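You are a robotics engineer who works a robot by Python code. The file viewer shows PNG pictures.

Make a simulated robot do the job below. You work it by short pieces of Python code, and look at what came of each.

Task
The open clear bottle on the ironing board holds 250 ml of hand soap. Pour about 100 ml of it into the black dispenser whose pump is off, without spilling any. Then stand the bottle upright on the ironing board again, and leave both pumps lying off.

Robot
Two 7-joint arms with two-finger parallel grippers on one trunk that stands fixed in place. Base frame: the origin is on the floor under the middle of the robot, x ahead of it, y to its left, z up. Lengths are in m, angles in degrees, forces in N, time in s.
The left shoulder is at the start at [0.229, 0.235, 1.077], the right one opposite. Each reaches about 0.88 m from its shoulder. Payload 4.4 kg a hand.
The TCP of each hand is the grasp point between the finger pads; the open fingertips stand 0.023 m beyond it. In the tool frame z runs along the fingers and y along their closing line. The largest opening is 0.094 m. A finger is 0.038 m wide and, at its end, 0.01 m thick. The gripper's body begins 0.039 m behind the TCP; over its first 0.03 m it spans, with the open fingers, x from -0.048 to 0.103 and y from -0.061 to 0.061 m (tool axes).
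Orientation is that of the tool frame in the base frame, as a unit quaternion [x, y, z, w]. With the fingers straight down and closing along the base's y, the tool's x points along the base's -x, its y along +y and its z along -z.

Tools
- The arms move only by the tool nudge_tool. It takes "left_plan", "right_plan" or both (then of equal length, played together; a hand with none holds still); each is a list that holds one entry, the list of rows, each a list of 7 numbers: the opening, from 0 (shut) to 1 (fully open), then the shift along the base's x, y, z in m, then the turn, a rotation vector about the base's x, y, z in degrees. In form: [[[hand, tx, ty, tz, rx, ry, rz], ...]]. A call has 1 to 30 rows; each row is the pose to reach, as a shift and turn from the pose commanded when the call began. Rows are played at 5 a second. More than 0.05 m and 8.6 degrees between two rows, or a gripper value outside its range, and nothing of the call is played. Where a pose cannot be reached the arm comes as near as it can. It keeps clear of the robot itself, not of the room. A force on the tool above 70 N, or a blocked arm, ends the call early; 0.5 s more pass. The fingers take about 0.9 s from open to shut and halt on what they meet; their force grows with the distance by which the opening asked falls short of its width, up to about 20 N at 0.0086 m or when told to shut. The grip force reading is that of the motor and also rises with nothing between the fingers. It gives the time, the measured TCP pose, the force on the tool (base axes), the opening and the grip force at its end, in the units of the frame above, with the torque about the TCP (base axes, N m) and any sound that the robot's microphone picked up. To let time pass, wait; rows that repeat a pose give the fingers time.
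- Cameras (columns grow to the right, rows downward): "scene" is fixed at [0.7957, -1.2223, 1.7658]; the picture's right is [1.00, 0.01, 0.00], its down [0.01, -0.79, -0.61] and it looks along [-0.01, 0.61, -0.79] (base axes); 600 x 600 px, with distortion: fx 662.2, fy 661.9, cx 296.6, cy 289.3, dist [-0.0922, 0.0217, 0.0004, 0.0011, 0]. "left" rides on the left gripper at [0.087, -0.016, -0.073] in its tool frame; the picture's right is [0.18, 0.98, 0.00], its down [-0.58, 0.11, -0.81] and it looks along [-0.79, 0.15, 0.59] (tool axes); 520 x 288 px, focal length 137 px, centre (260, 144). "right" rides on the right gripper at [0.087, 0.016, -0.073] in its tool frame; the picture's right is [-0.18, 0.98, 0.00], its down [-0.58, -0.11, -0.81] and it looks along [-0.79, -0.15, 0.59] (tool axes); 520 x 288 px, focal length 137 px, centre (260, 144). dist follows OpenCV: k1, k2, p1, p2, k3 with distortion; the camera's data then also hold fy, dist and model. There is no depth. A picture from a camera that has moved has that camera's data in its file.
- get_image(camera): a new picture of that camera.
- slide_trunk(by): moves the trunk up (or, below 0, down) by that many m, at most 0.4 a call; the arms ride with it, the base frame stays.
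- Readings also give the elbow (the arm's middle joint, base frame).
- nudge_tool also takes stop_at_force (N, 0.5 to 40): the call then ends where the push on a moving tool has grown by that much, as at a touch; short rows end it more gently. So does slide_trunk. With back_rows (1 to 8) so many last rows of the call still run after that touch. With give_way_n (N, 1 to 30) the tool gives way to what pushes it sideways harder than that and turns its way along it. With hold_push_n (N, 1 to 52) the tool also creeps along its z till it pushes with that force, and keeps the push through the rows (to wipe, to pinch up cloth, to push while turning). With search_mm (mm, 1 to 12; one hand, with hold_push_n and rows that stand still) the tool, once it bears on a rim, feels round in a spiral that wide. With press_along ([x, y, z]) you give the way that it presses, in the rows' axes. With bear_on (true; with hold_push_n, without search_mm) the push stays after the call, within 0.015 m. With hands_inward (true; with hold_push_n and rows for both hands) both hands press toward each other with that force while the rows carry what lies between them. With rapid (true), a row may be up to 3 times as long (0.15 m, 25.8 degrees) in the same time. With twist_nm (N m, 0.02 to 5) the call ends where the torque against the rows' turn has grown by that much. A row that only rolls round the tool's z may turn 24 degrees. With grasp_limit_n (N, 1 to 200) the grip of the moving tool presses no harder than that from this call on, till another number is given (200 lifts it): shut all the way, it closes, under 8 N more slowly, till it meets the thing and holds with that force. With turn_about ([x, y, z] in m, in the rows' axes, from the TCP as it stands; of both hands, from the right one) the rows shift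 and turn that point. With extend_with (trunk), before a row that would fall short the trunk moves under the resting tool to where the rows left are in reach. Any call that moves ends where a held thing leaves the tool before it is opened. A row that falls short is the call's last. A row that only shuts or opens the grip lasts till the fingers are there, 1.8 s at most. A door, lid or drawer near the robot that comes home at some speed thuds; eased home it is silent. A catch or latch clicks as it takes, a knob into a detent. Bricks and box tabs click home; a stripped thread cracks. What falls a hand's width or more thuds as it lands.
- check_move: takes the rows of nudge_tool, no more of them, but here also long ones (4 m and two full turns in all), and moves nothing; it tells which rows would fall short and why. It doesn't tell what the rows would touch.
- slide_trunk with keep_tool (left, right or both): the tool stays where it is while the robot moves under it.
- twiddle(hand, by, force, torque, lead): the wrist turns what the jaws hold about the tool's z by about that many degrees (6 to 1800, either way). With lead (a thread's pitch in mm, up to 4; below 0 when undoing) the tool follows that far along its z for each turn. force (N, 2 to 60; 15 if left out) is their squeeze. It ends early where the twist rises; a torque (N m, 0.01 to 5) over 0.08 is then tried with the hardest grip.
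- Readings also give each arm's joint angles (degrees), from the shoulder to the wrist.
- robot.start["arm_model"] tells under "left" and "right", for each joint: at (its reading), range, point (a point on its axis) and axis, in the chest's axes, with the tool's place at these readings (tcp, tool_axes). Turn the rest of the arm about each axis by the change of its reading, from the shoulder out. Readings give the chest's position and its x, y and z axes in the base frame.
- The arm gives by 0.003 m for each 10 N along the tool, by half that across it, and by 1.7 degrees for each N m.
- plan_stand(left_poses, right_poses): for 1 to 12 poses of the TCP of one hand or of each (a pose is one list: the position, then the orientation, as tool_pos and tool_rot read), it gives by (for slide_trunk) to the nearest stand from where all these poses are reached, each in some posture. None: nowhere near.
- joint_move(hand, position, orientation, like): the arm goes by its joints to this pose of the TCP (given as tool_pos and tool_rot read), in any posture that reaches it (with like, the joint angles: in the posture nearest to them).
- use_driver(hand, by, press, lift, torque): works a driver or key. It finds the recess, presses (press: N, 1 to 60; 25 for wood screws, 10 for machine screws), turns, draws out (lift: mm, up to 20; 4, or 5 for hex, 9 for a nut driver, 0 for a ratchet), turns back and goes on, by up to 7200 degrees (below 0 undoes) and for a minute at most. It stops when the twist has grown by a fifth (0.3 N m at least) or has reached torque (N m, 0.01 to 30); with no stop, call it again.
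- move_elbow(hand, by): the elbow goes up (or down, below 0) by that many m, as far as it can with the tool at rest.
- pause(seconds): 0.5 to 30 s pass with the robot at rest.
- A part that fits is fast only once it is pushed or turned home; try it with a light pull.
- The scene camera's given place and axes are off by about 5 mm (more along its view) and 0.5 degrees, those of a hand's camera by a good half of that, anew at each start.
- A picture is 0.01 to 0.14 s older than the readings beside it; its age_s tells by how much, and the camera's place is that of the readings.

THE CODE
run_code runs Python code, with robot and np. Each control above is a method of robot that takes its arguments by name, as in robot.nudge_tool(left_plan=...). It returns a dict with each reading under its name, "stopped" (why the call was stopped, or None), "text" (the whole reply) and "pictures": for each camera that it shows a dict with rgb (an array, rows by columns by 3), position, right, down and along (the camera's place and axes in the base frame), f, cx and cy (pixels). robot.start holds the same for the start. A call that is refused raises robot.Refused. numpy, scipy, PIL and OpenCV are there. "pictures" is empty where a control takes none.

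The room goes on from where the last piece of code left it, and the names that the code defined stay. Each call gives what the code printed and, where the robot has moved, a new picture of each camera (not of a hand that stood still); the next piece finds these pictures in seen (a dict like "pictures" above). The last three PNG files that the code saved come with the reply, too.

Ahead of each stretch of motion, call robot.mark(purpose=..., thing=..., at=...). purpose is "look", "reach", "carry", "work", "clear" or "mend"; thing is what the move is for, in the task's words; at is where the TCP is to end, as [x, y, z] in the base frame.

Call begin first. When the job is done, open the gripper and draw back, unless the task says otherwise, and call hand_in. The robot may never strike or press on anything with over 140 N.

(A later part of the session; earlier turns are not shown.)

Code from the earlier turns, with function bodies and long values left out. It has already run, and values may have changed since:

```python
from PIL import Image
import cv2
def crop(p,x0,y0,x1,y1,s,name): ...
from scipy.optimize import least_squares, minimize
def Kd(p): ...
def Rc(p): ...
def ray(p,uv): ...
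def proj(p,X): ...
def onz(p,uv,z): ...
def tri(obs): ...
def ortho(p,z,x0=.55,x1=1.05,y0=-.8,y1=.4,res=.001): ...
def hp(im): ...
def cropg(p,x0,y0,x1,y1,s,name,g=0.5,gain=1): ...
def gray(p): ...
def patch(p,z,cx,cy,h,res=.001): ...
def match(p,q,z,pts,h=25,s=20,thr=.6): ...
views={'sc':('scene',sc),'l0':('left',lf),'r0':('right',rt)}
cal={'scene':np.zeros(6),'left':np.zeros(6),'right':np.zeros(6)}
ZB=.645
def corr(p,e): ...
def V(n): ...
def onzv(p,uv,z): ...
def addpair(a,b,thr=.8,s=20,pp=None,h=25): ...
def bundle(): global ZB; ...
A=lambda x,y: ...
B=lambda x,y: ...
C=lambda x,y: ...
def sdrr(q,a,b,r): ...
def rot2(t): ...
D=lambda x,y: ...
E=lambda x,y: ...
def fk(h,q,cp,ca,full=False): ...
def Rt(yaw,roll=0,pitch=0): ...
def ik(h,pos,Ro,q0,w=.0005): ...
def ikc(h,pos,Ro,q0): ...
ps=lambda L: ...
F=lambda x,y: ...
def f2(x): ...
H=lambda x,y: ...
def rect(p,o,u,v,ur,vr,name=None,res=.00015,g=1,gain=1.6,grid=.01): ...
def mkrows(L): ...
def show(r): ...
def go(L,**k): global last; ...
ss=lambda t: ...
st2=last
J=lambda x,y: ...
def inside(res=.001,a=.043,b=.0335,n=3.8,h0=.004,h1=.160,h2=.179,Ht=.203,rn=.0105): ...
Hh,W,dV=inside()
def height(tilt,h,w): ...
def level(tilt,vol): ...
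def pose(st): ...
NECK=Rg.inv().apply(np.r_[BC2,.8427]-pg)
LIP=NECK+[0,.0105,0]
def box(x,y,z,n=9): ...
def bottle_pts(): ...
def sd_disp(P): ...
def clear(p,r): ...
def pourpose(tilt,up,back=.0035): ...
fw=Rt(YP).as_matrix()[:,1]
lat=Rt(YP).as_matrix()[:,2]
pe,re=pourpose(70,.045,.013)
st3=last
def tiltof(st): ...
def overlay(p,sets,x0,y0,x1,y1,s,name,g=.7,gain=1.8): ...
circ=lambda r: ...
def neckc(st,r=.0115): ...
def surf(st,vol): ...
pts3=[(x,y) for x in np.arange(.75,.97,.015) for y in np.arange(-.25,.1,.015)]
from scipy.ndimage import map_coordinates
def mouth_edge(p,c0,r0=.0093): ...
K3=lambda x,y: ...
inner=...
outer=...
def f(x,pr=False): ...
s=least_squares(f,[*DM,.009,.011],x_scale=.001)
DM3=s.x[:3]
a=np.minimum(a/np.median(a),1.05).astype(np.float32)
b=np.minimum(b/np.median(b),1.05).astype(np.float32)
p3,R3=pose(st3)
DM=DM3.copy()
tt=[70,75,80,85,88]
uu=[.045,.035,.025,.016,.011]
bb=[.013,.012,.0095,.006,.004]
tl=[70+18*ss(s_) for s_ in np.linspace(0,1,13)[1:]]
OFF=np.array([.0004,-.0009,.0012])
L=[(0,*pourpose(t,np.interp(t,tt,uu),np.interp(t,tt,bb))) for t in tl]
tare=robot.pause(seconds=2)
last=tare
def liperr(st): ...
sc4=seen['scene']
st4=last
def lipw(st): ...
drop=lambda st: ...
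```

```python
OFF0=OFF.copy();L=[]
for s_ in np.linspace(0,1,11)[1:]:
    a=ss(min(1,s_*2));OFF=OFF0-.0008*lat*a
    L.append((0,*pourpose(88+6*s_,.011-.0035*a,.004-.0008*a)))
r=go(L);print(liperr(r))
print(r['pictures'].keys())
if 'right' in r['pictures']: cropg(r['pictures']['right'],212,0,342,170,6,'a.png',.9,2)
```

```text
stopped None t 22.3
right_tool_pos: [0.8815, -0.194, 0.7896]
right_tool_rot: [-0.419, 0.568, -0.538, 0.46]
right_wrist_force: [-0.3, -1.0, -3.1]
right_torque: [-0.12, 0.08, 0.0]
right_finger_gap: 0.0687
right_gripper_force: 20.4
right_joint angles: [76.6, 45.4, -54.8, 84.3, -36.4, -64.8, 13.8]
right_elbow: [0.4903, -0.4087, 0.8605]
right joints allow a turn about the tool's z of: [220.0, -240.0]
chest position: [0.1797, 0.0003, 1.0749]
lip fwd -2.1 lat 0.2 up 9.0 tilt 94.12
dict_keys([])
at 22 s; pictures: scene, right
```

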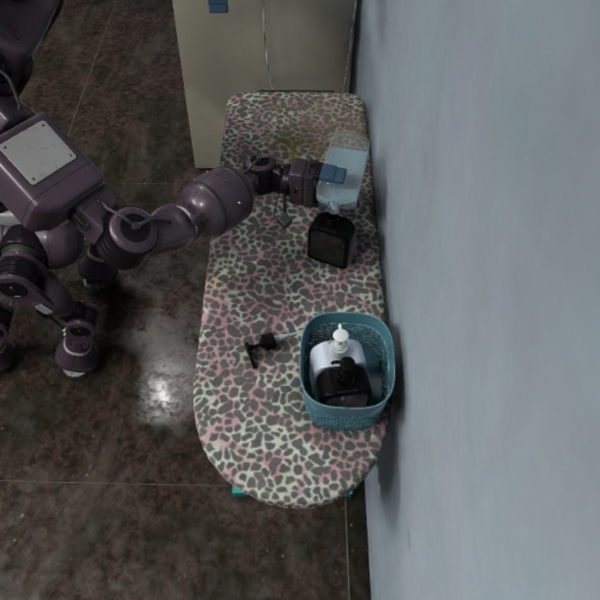

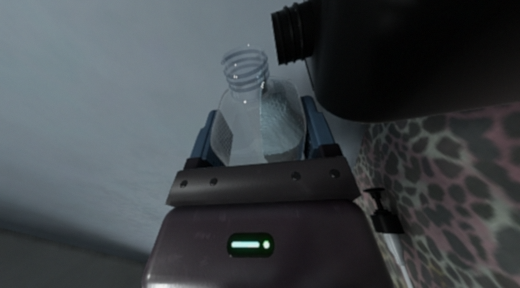

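```python
views['r5']=('right',seen['right']);sc5=seen['scene'];st5=last
cropg(seen['right'],212,0,322,110,9,'a.png',1,2.2)
overlay(V('r5'),[(surf(st5,250),(255,255,0)),(surf(st5,150),(255,0,0))],230,50,345,175,8,'b.png',1,2)
cropg(sc5,300,185,365,275,11,'c.png',.7,2)
```

```text
at 22 s; pictures: a.png, b.png, c.png
```

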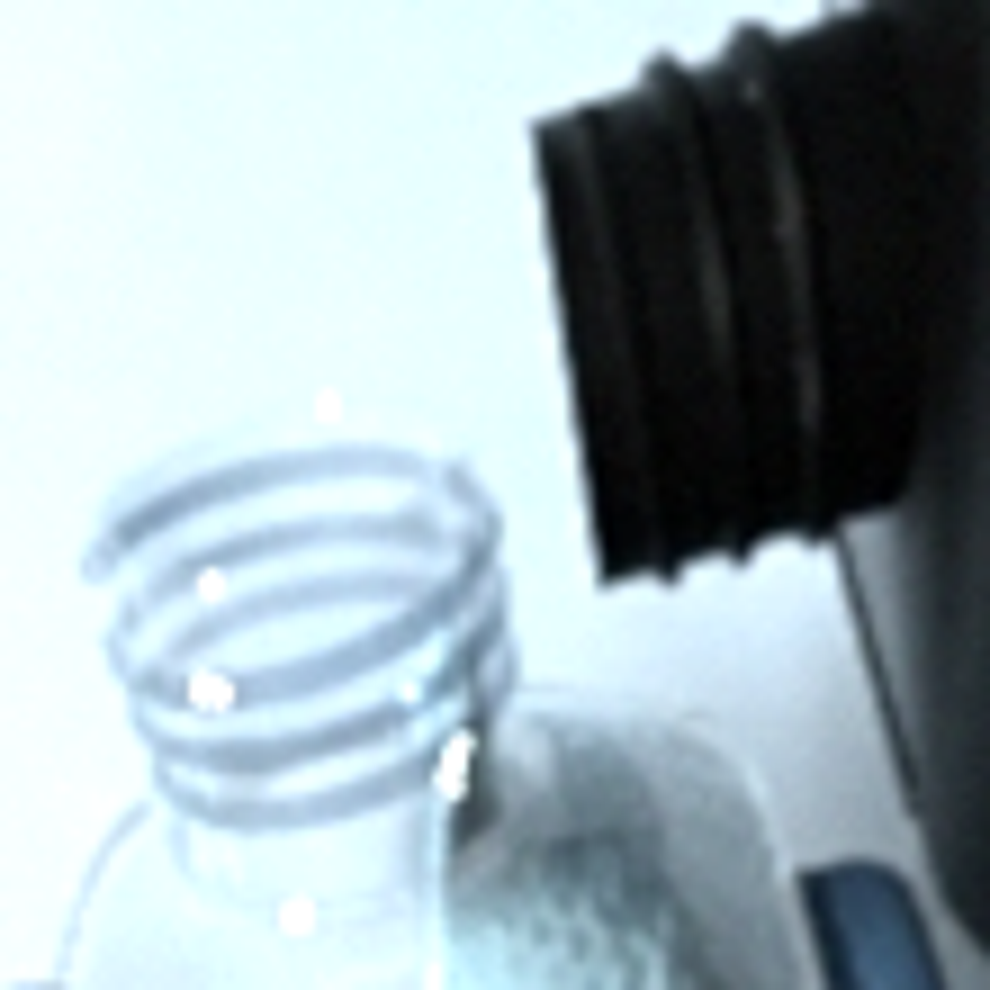

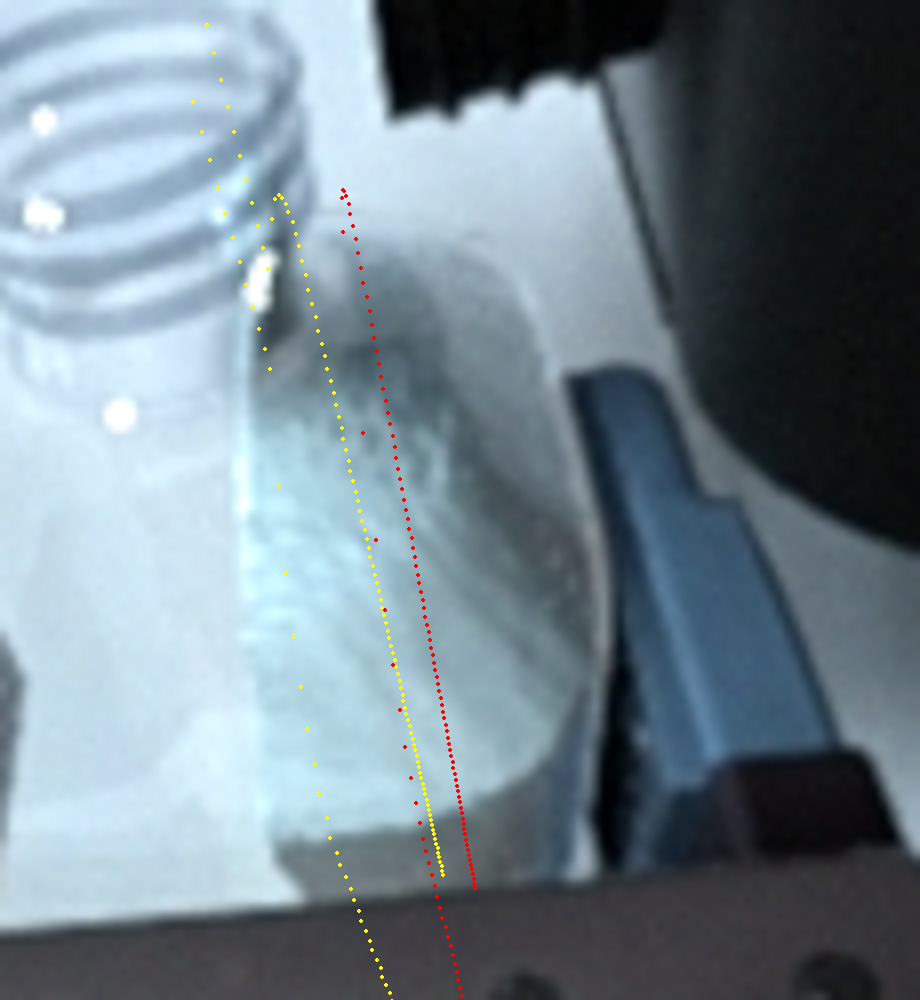

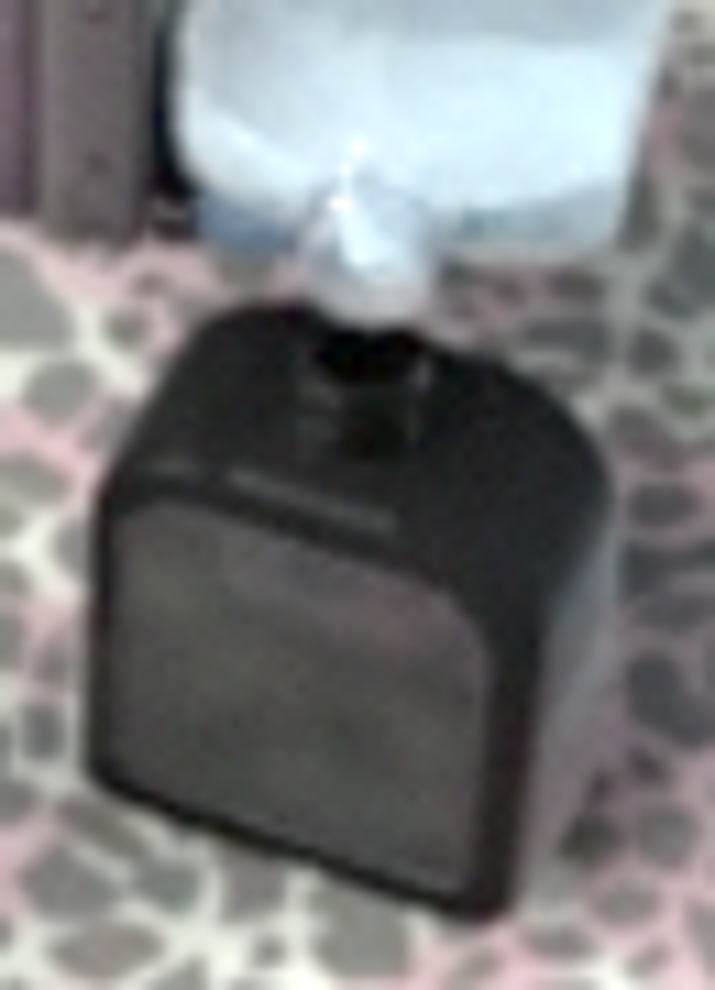

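```python
log=[]
def hold(sec):
    global last
    r=robot.pause(seconds=sec);last=r;log.append((r['t']-sec/2,sec,r['right_mean force'][2],tiltof(r)))
    print(r['t'],r['right_mean force'],r['right_torque'],liperr(r),r['stopped'],[l for l in r['text'].split('\n') if 'sound' in l or 'heard' in l]);return r
def snap():
    a=robot.get_image(camera='right')['pictures']['right'];b=robot.get_image(camera='scene')['pictures']['scene']
    cropg(a,212,0,342,170,6,'a.png',1,1.8);cropg(b,295,125,380,280,7,'b.png',.8,1.7);return a,b
hold(2);a6,b6=snap()
```

```text
27.0 [0.1, -0.11, -2.88] [-0.16, 0.06, 0.02] lip fwd -2.2 lat 0.2 up 8.9 tilt 94.12 None []
at 27 s; pictures: scene, a.png, b.png
```

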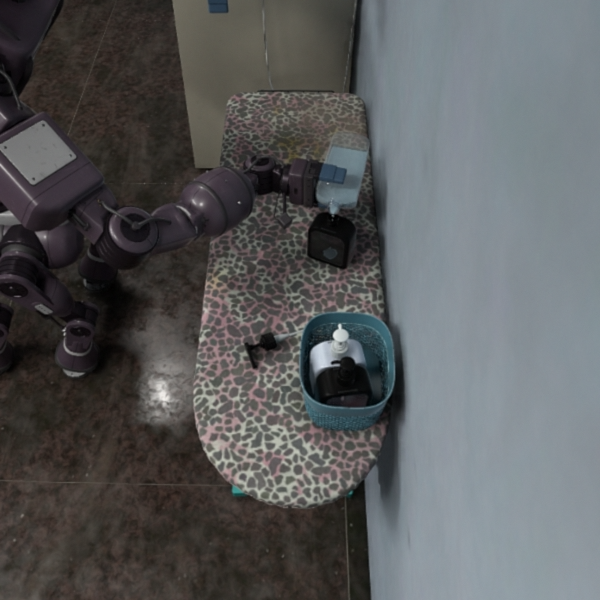

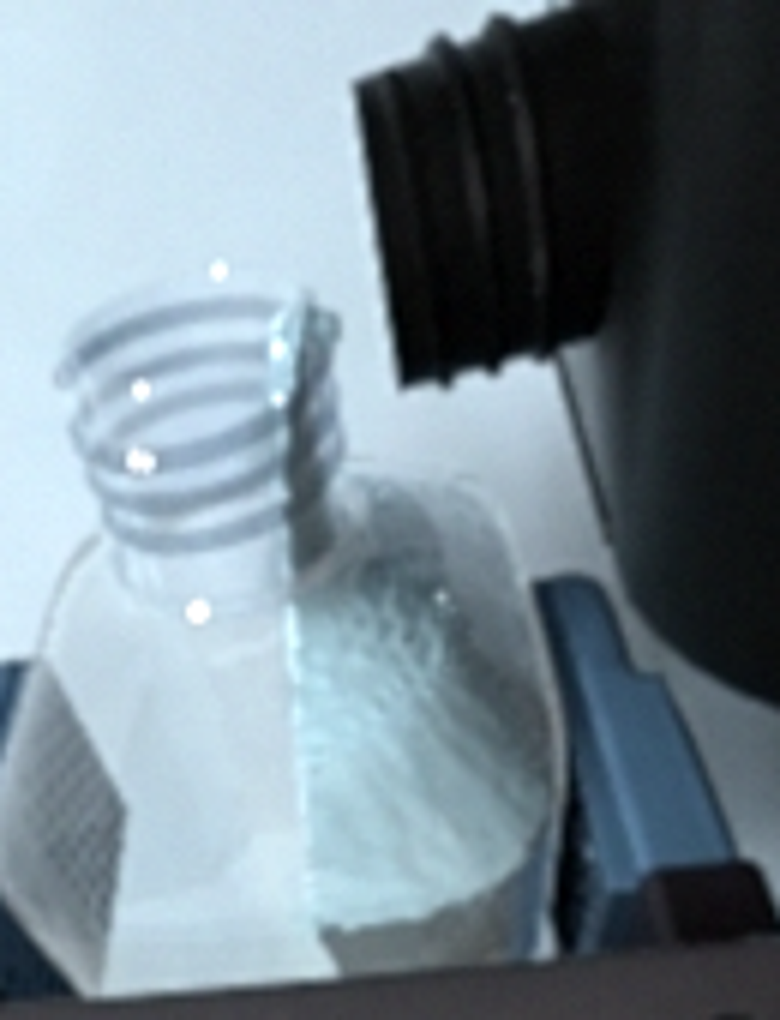

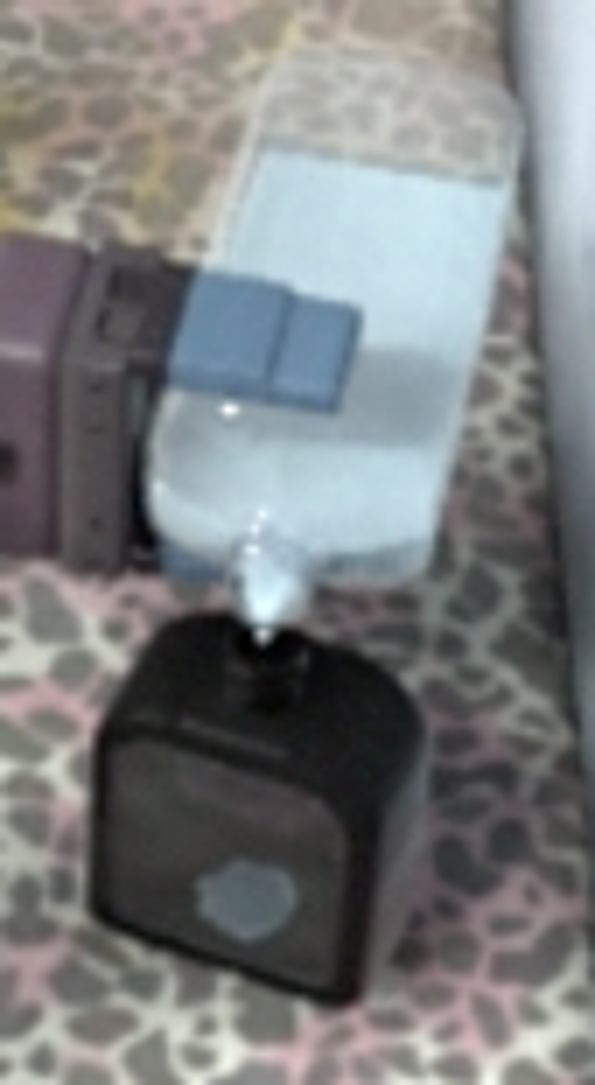

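```python
L=[(0,*pourpose(94+3.5*s_,.0075,.0032-.0015*s_)) for s_ in np.linspace(0,1,8)[1:]]
r=go(L);hold(2);a7,b7=snap()
```

```text
stopped None t 31.5
right_tool_pos: [0.8821, -0.1962, 0.7915]
right_tool_rot: [-0.403, 0.58, -0.524, 0.475]
right_wrist_force: [-0.6, 0.7, -2.8]
right_torque: [-0.12, 0.07, 0.02]
right_finger_gap: 0.0687
right_gripper_force: 20.3
right_joint angles: [76.0, 45.4, -53.5, 84.8, -36.6, -64.3, 16.2]
right_elbow: [0.4874, -0.4066, 0.8581]
right joints allow a turn about the tool's z of: [210.0, -240.0]
chest position: [0.1798, 0.0003, 1.0748]
33.6 [-0.02, -0.1, -2.74] [-0.11, 0.05, -0.02] lip fwd -0.8 lat 1.4 up 8.0 tilt 97.24 None []
at 34 s; pictures: scene, right, a.png, b.png
```

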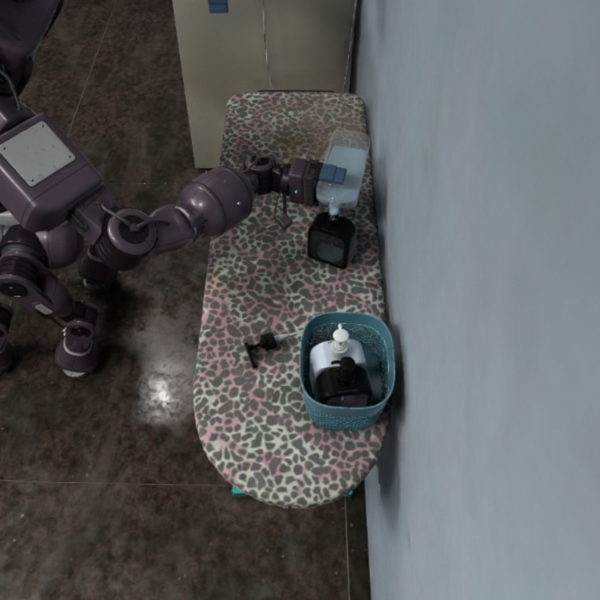

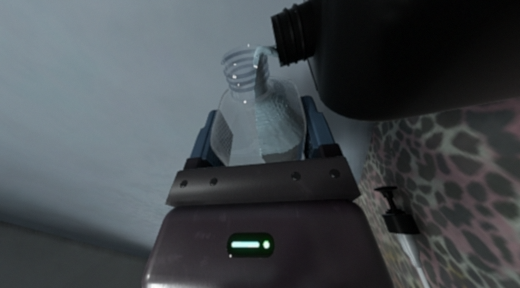

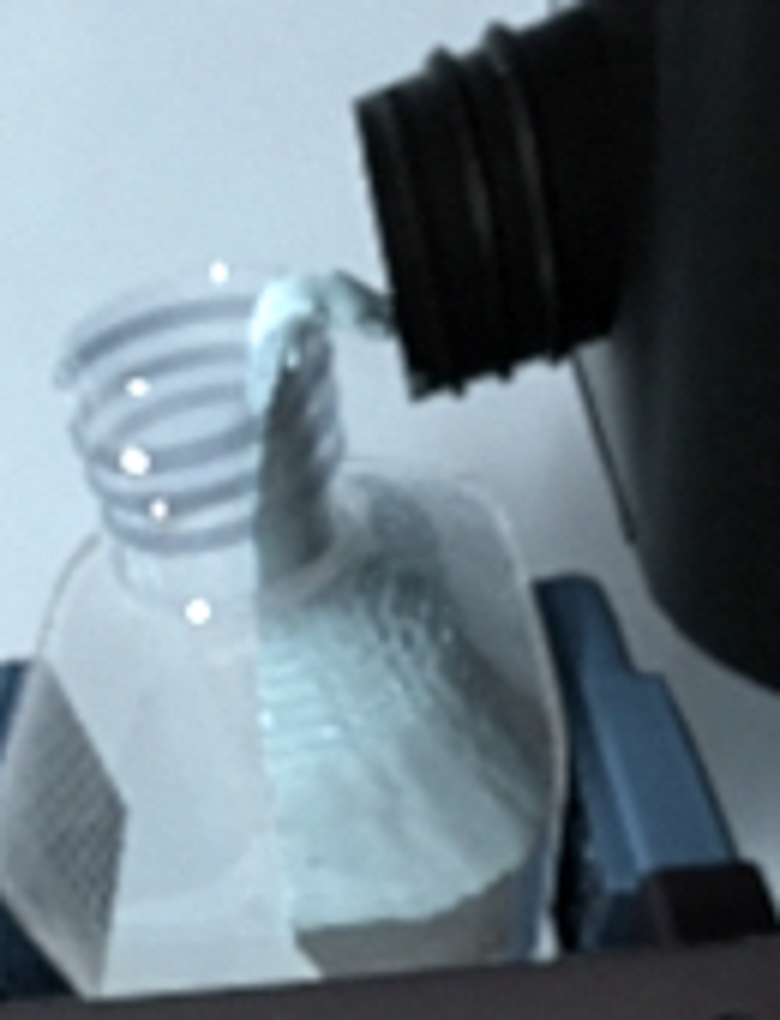

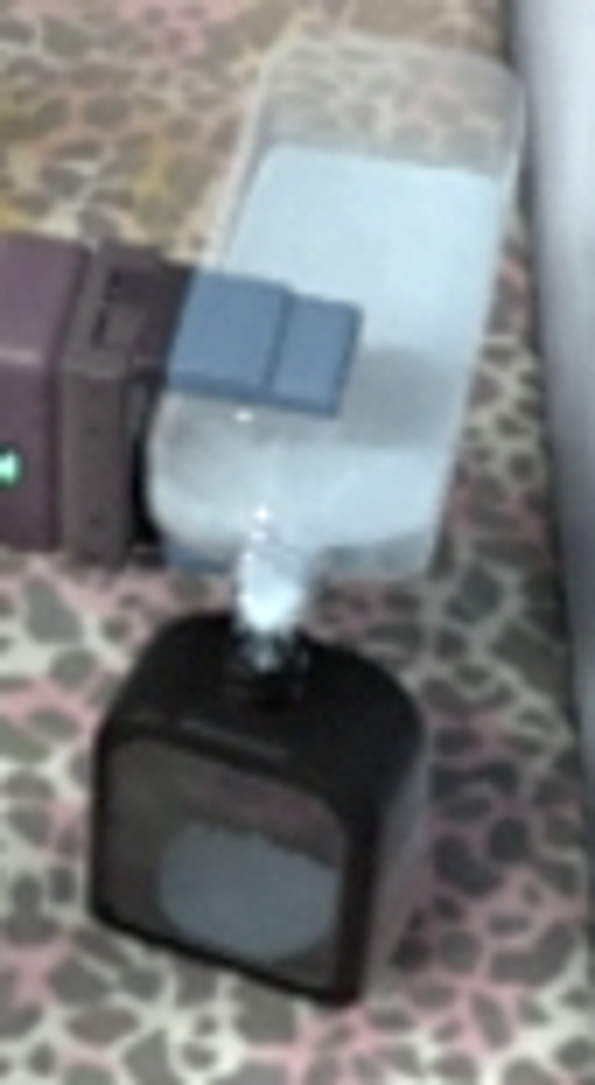

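```python
L=[(0,*pourpose(97.5,.0075,.0017-.0025*s_)) for s_ in (.5,1)]
r=go(L);hold(4);a8,b8=snap()
```

```text
stopped None t 37.3
right_tool_pos: [0.8803, -0.1991, 0.7936]
right_tool_rot: [-0.402, 0.58, -0.525, 0.475]
right_wrist_force: [0.4, 0.0, -3.4]
right_torque: [-0.13, 0.06, 0.0]
right_finger_gap: 0.0687
right_gripper_force: 20.0
right_joint angles: [75.8, 45.8, -53.4, 85.1, -36.5, -64.2, 16.2]
right_elbow: [0.4876, -0.4113, 0.8584]
right joints allow a turn about the tool's z of: [210.0, -240.0]
chest position: [0.1798, 0.0004, 1.0749]
41.4 [0.13, 0.17, -2.78] [-0.14, 0.04, 0.02] lip fwd 2.2 lat 0.0 up 9.7 tilt 97.41 None []
at 41 s; pictures: scene, a.png, b.png
```

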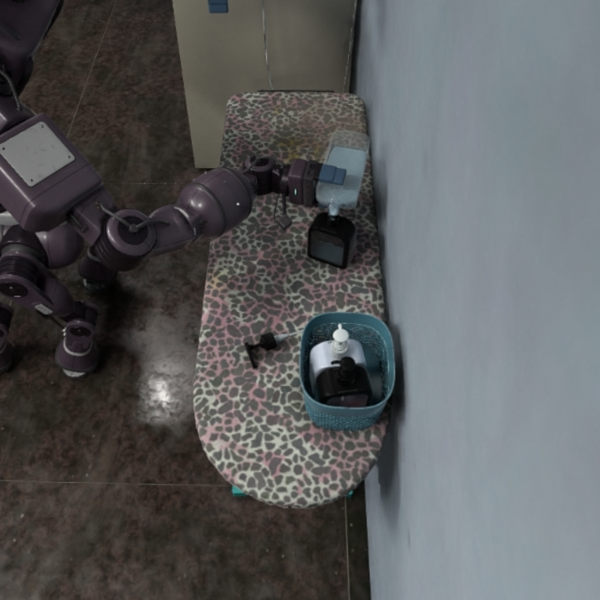

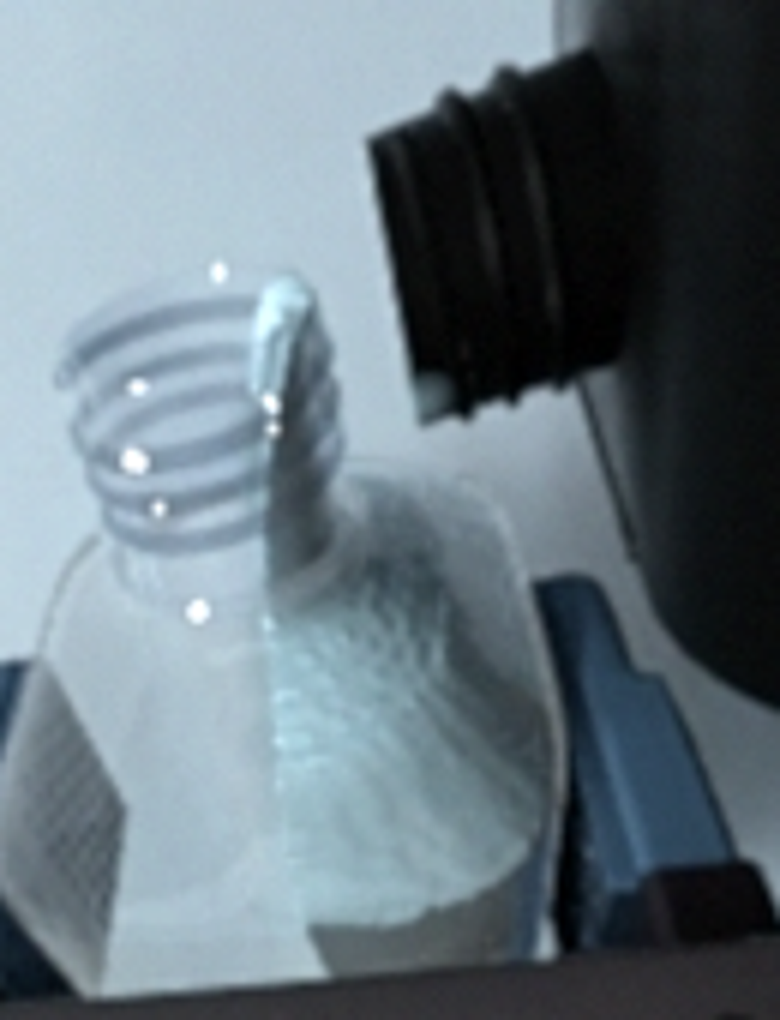

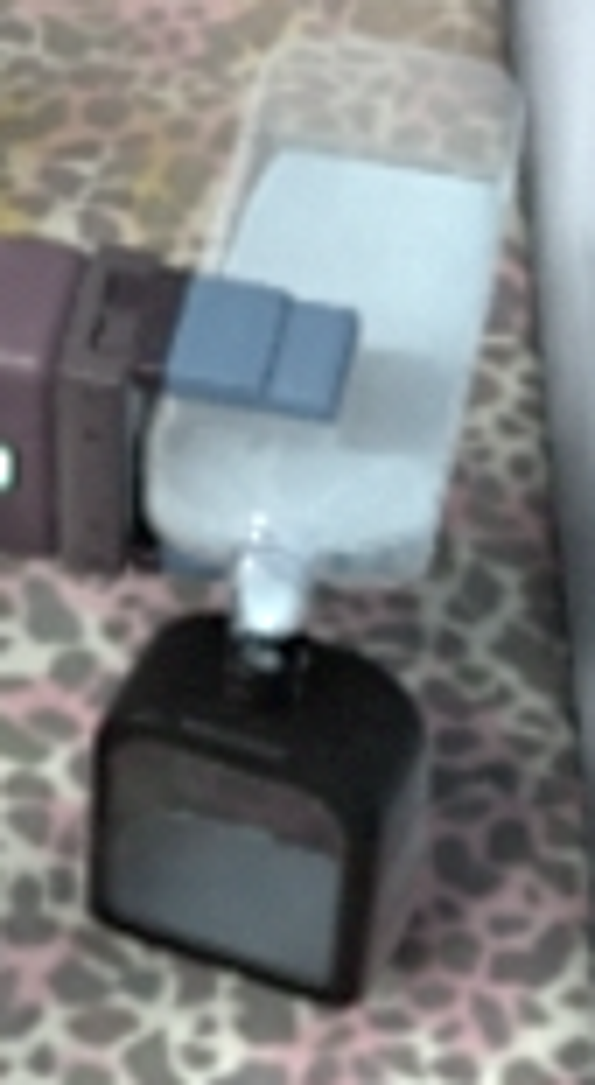

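```python
Vc=V('r4');pp_,RR_=pose(st4)
camT=dict(Vc);camT['position']=RR_.inv().apply(Vc['position']-pp_)
for k in('right','down','along'): camT[k]=RR_.inv().apply(Vc[k])
def wallhit(uv):
    o,v=ray(camT,uv);P=o+np.outer(np.arange(.03,.2,.0002),v)-NECK
    h=P[:,0]+.203;t=np.clip((h-.16)/.019,0,1);k=np.sqrt(1-t*t);a=.0105+(.043-.0105)*k;b=.0105+(.0335-.0105)*k;n=2+1.8*k
    i=np.argmax(((np.abs(P[:,2])/a)**n+(np.abs(P[:,1])/b)**n<1)&(h<.203));return h[i],P[i,1]
def edge(p):
    im=cv2.GaussianBlur(np.asarray(p['rgb']).astype(np.float32),(0,0),sigmaX=.5,sigmaY=2.5)
    c=(im[...,1]-im[...,0])/im.mean(2);o=[]
    for y in range(108,150,6):
        row=c[y,240:295];lo=np.median(row[:9]);hi=np.median(row[-14:]);thr=(lo+hi)/2
        sc_=np.cumsum(row-thr);i=int(np.argmin(sc_));fr=(thr-row[i])/(row[i+1]-row[i]+1e-9)
        o.append((240+i+.5+np.clip(fr,0,1),y+.5))
    return o
def lev(p,tilt):
    e=edge(p);z=np.array([height(tilt,*wallhit(uv)) for uv in e]);return z,e
vol=lambda tilt,z:dV[height(tilt,Hh,W)<z].sum()
for p,t in((views['r5'][1],94.12),(a6,94.12),(a7,97.24),(a8,97.41)):
    z,e=lev(p,t);print(np.round([u for u,v in e],1),np.round(z*1000,1),round(vol(t,np.median(z))))
cropg(b8,300,200,365,275,12,'b.png',.7,3)
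```

```text
[260.3 260.5 260.6 261.  261.  262.  261.5] [6.4 6.4 6.6 6.8 7.2 7.2 8.1] 278
[260.6 260.6 261.2 262.1 262.8 263.3 263.7] [6.2 6.3 6.3 6.1 6.1 6.4 6.8] 271
[255.  255.4 255.9 256.6 257.8 258.3 258.5] [11.1 11.  11.  11.  10.7 11.  11.7] 252
[255.4 256.1 255.9 256.8 258.3 258.4 258.8] [10.9 10.6 11.1 10.9 10.5 11.1 11.6] 246
at 41 s; pictures: b.png
```

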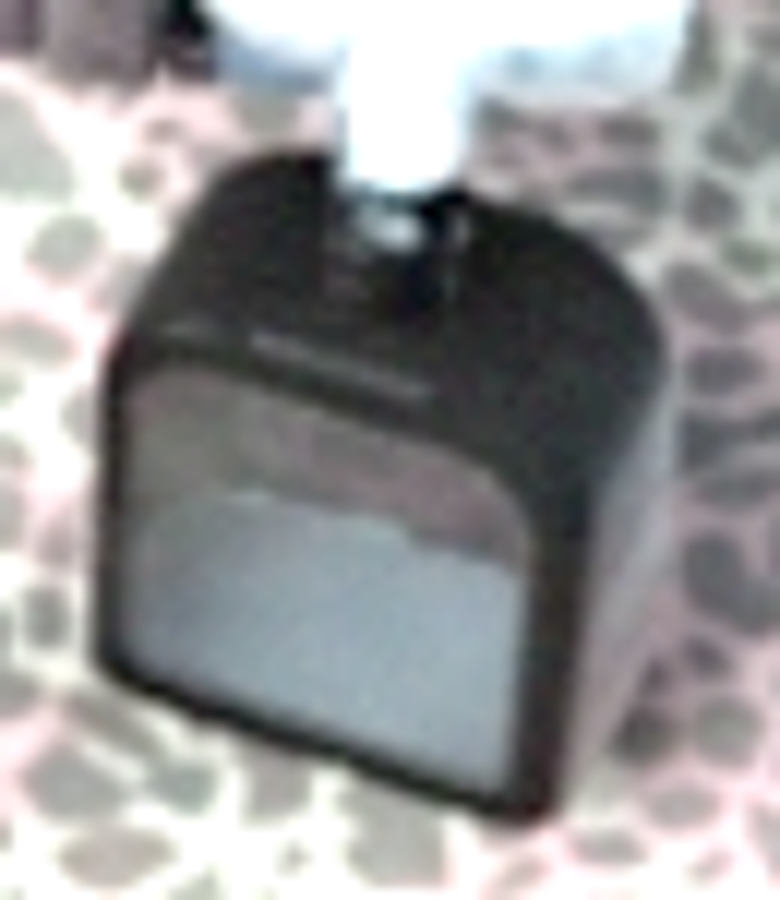

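```python
OFF0=OFF.copy();L=[]
for s_ in np.linspace(0,1,11)[1:]:
    OFF=OFF0+.0007*lat*s_
    L.append((0,*pourpose(97.5+1.8*s_,.0075-.0005*s_,-.0008)))
r=go(L);hold(5);a9,b9=snap()
def est(a):
    t=tiltof(last);z,e=lev(a,t);print(np.round(z*1000,1),'apparent',round(vol(t,np.median(z))))
est(a9)
```

```text
stopped None t 43.7
right_tool_pos: [0.8823, -0.1979, 0.7953]
right_tool_rot: [-0.395, 0.588, -0.516, 0.482]
right_wrist_force: [-0.4, -0.4, -2.0]
right_torque: [-0.08, 0.06, -0.01]
right_finger_gap: 0.0687
right_gripper_force: 19.9
right_joint angles: [75.5, 45.7, -52.6, 85.3, -36.2, -63.9, 17.2]
right_elbow: [0.4856, -0.4082, 0.8555]
right joints allow a turn about the tool's z of: [210.0, -240.0]
chest position: [0.1797, 0.0004, 1.0749]
48.8 [0.04, 0.04, -2.61] [-0.05, 0.06, 0.0] lip fwd -0.0 lat 1.9 up 9.6 tilt 99.16 None []
[13.1 12.4 12.1 12.2 12.  12.1 13. ] apparent 216
at 49 s; pictures: scene, a.png, b.png
```

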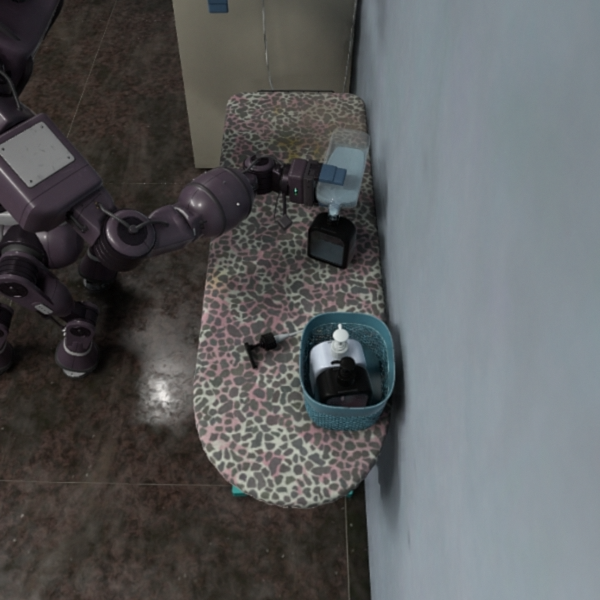

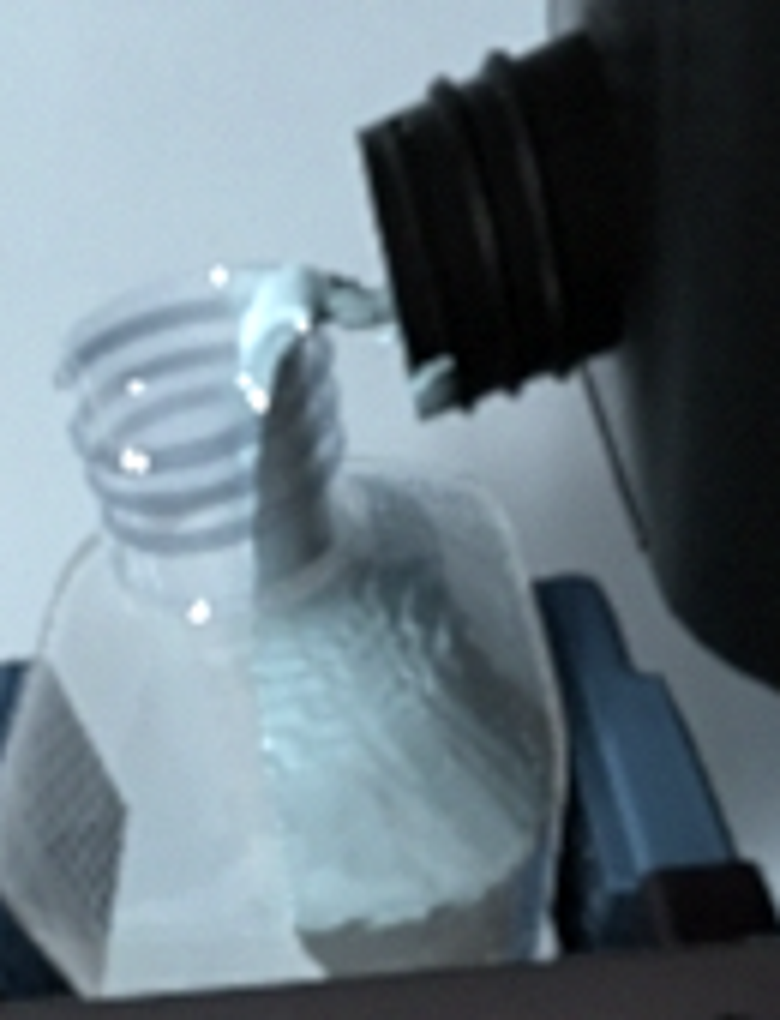

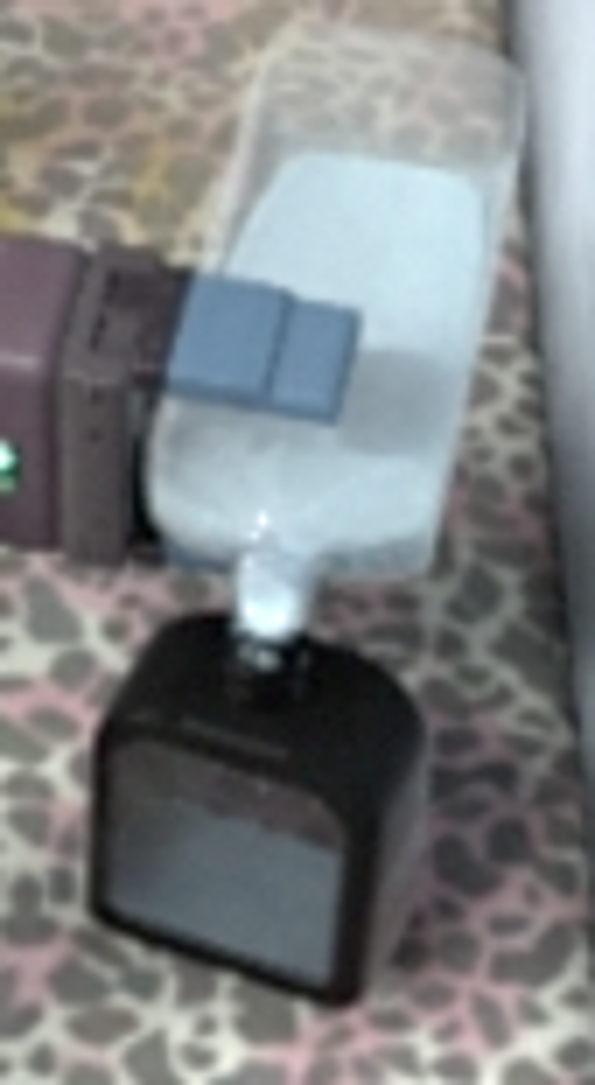

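```python
L=[(0,*pourpose(99.3+1.2*s_,.007-.0005*s_,-.0008-.0015*s_)) for s_ in np.linspace(0,1,7)[1:]]
r=go(L);hold(4);a10,b10=snap();est(a10)
```

```text
stopped None t 53.3
right_tool_pos: [0.8803, -0.2017, 0.7949]
right_tool_rot: [-0.387, 0.591, -0.512, 0.489]
right_wrist_force: [0.1, 1.5, -1.9]
right_torque: [-0.08, 0.04, 0.01]
right_finger_gap: 0.0687
right_gripper_force: 19.7
right_joint angles: [75.1, 45.8, -52.1, 85.4, -36.8, -63.7, 18.5]
right_elbow: [0.4865, -0.4126, 0.8556]
right joints allow a turn about the tool's z of: [210.0, -250.0]
chest position: [0.1798, 0.0004, 1.0749]
57.4 [0.04, 0.07, -2.38] [-0.06, 0.05, 0.03] lip fwd 3.7 lat 0.9 up 8.2 tilt 100.35 None []
[11.7 12.1 11.6 12.  12.1 12.1 13. ] apparent 183
at 58 s; pictures: scene, a.png, b.png
```

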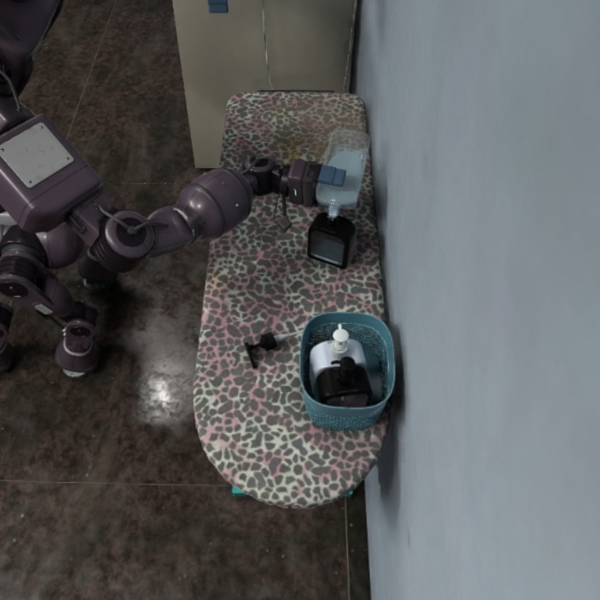

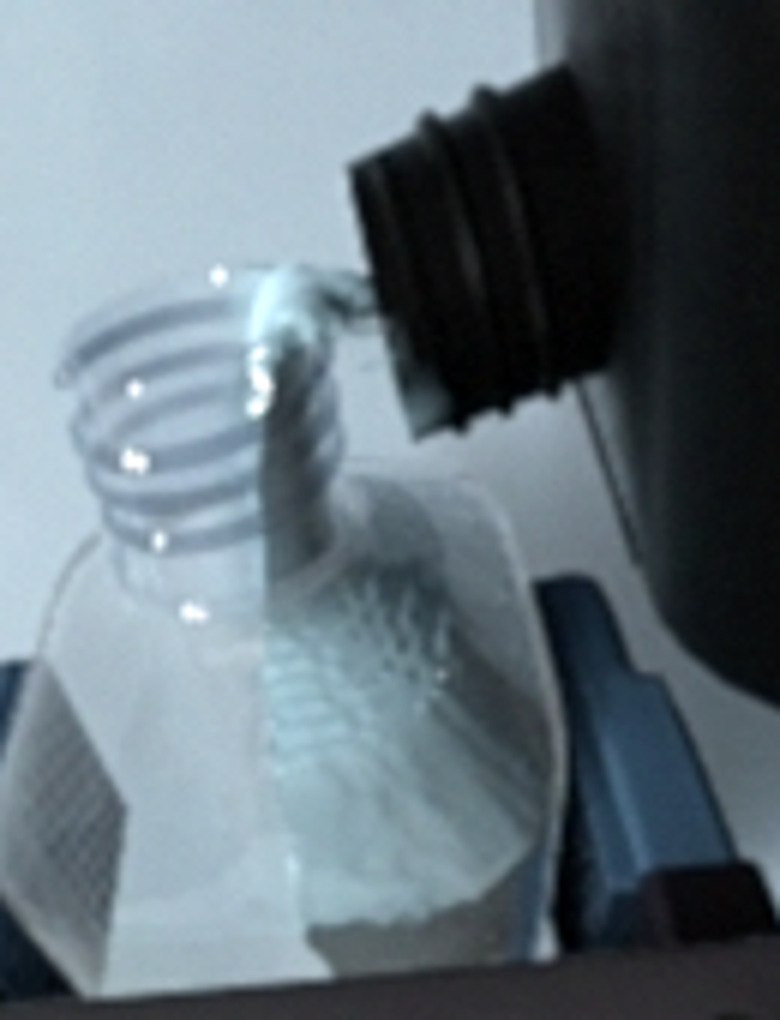

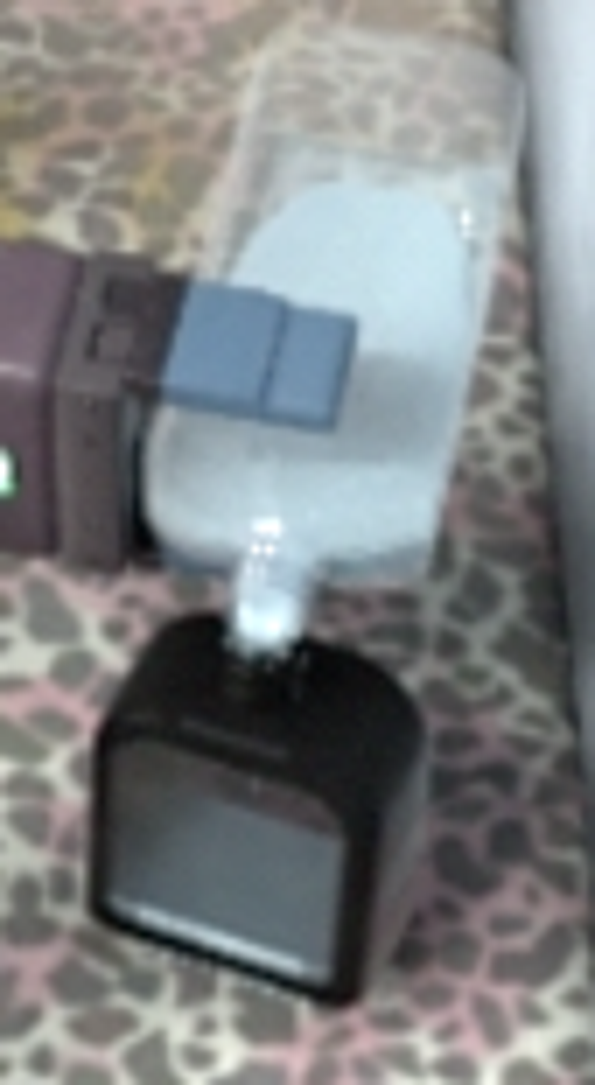

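```python
Vs=V('sc')
c1,c2=onz(Vs,D(115,785),ZB),onz(Vs,D(630,975),ZB);print(c1,c2)
ex=np.r_[rot2(np.radians(-24))[:,0],0];ey=np.r_[rot2(np.radians(-24))[:,1],0]
print([(round((c-DM)@ex,4),round((c-DM)@ey,4)) for c in(c1,c2,onz(V('l0'),E(420,120),ZB),onz(V('l0'),E(680,250),ZB))])
for z in(.64,.644,.648): print(z,proj(Vs,np.r_[(DM-.004*fw)[:2],z]))
ims=[rect(corr(b,cal['scene']),np.r_[DM[:2],ZB]-.024*ey,ex,[0,0,1],(-.05,.05),(-.01,.11),res=.00025,g=.8,gain=2.8) for b in(sc4,b6,b7,b8,b9,b10)]
Image.fromarray(np.vstack([np.hstack([np.array(i) for i in ims[:3]]),np.hstack([np.array(i) for i in ims[3:]])])).save('a.png')
o,v=ray(Vs,(331,245));print('rise per depth',-v[2]/(v@ey))
rect(V('r2'),np.r_[DM[:2],ZB]+.024*ey,ex,[0,0,1],(-.06,.06),(-.01,.12),'b.png',res=.0002,g=.6,gain=2.8)
rect(V('r2'),np.r_[DM[:2],ZB]-.044*ex,-ey,[0,0,1],(-.04,.04),(-.01,.12),'c.png',res=.0002,g=.6,gain=2.8)
```

```text
[ 0.82989035 -0.25653989  0.63986652] [ 0.91032686 -0.29481432  0.63986652]
[(np.float64(-0.0442), np.float64(-0.0197)), (np.float64(0.0449), np.float64(-0.0219)), (np.float64(-0.0388), np.float64(-0.0248)), (np.float64(-0.0414), np.float64(0.0219))]
0.64 [[330.27095678 254.91084313]]
0.644 [[330.36035006 253.73607106]]
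0.648 [[330.45010821 252.55632741]]
rise per depth 1.1819558643882042
at 58 s; pictures: a.png, b.png, c.png
```

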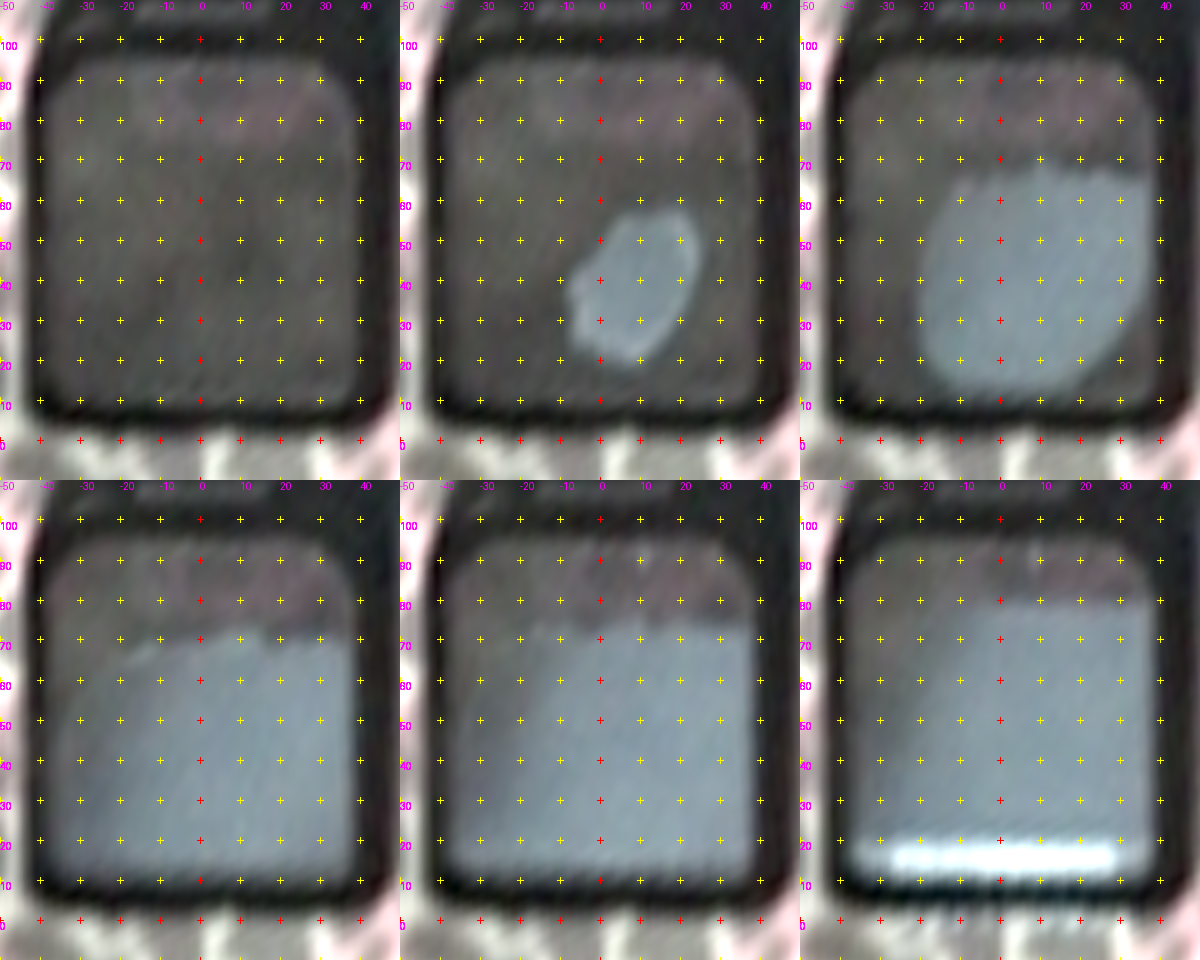

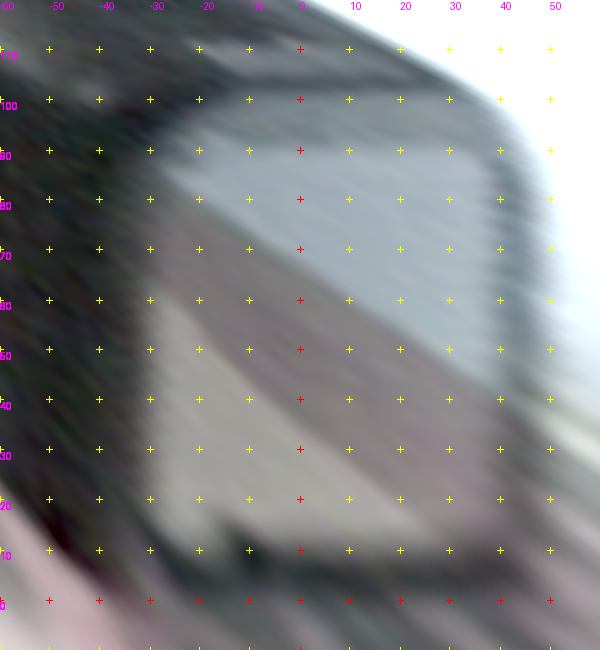

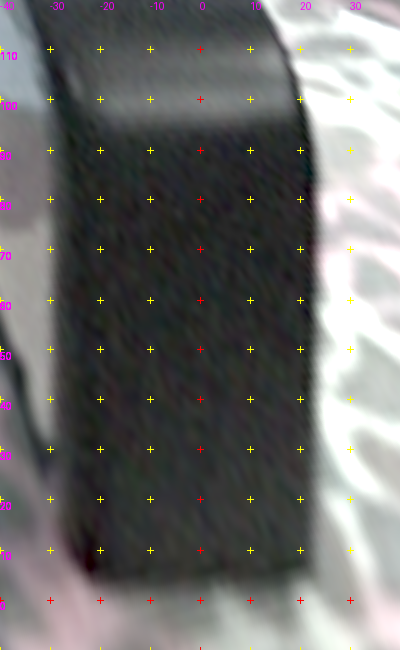

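```python
OFF0=OFF.copy();L=[]
for s_ in np.linspace(0,1,9)[1:]:
    OFF=OFF0+.0004*lat*s_
    L.append((0,*pourpose(100.5+1.5*s_,.0065,-.0023)))
r=go(L);hold(6);a11,b11=snap();est(a11)
def win(bs,name='c.png'):
    Image.fromarray(np.hstack([np.array(rect(corr(b,cal['scene']),np.r_[DM[:2],ZB]-.024*ey,ex,[0,0,1],(-.05,.05),(-.01,.11),res=.00025,g=.8,gain=2.8)) for b in bs])).save(name)
win([b10,b11])
```

```text
stopped None t 62.3
right_tool_pos: [0.8806, -0.2025, 0.7967]
right_tool_rot: [-0.379, 0.598, -0.503, 0.496]
right_wrist_force: [0.0, -0.1, -2.1]
right_torque: [-0.01, 0.06, -0.01]
right_finger_gap: 0.0686
right_gripper_force: 20.4
right_joint angles: [74.9, 45.7, -51.5, 85.6, -36.5, -63.5, 19.4]
right_elbow: [0.4837, -0.409, 0.852]
right joints allow a turn about the tool's z of: [210.0, -250.0]
chest position: [0.1797, 0.0004, 1.0749]
68.4 [0.0, 0.04, -2.06] [-0.03, 0.04, -0.02] lip fwd 3.7 lat 1.1 up 7.8 tilt 102.23 None []
[12.3 12.5 12.6 12.6 12.8 12.1 12.9] apparent 151
at 68 s; pictures: scene, a.png, b.png, c.png
```

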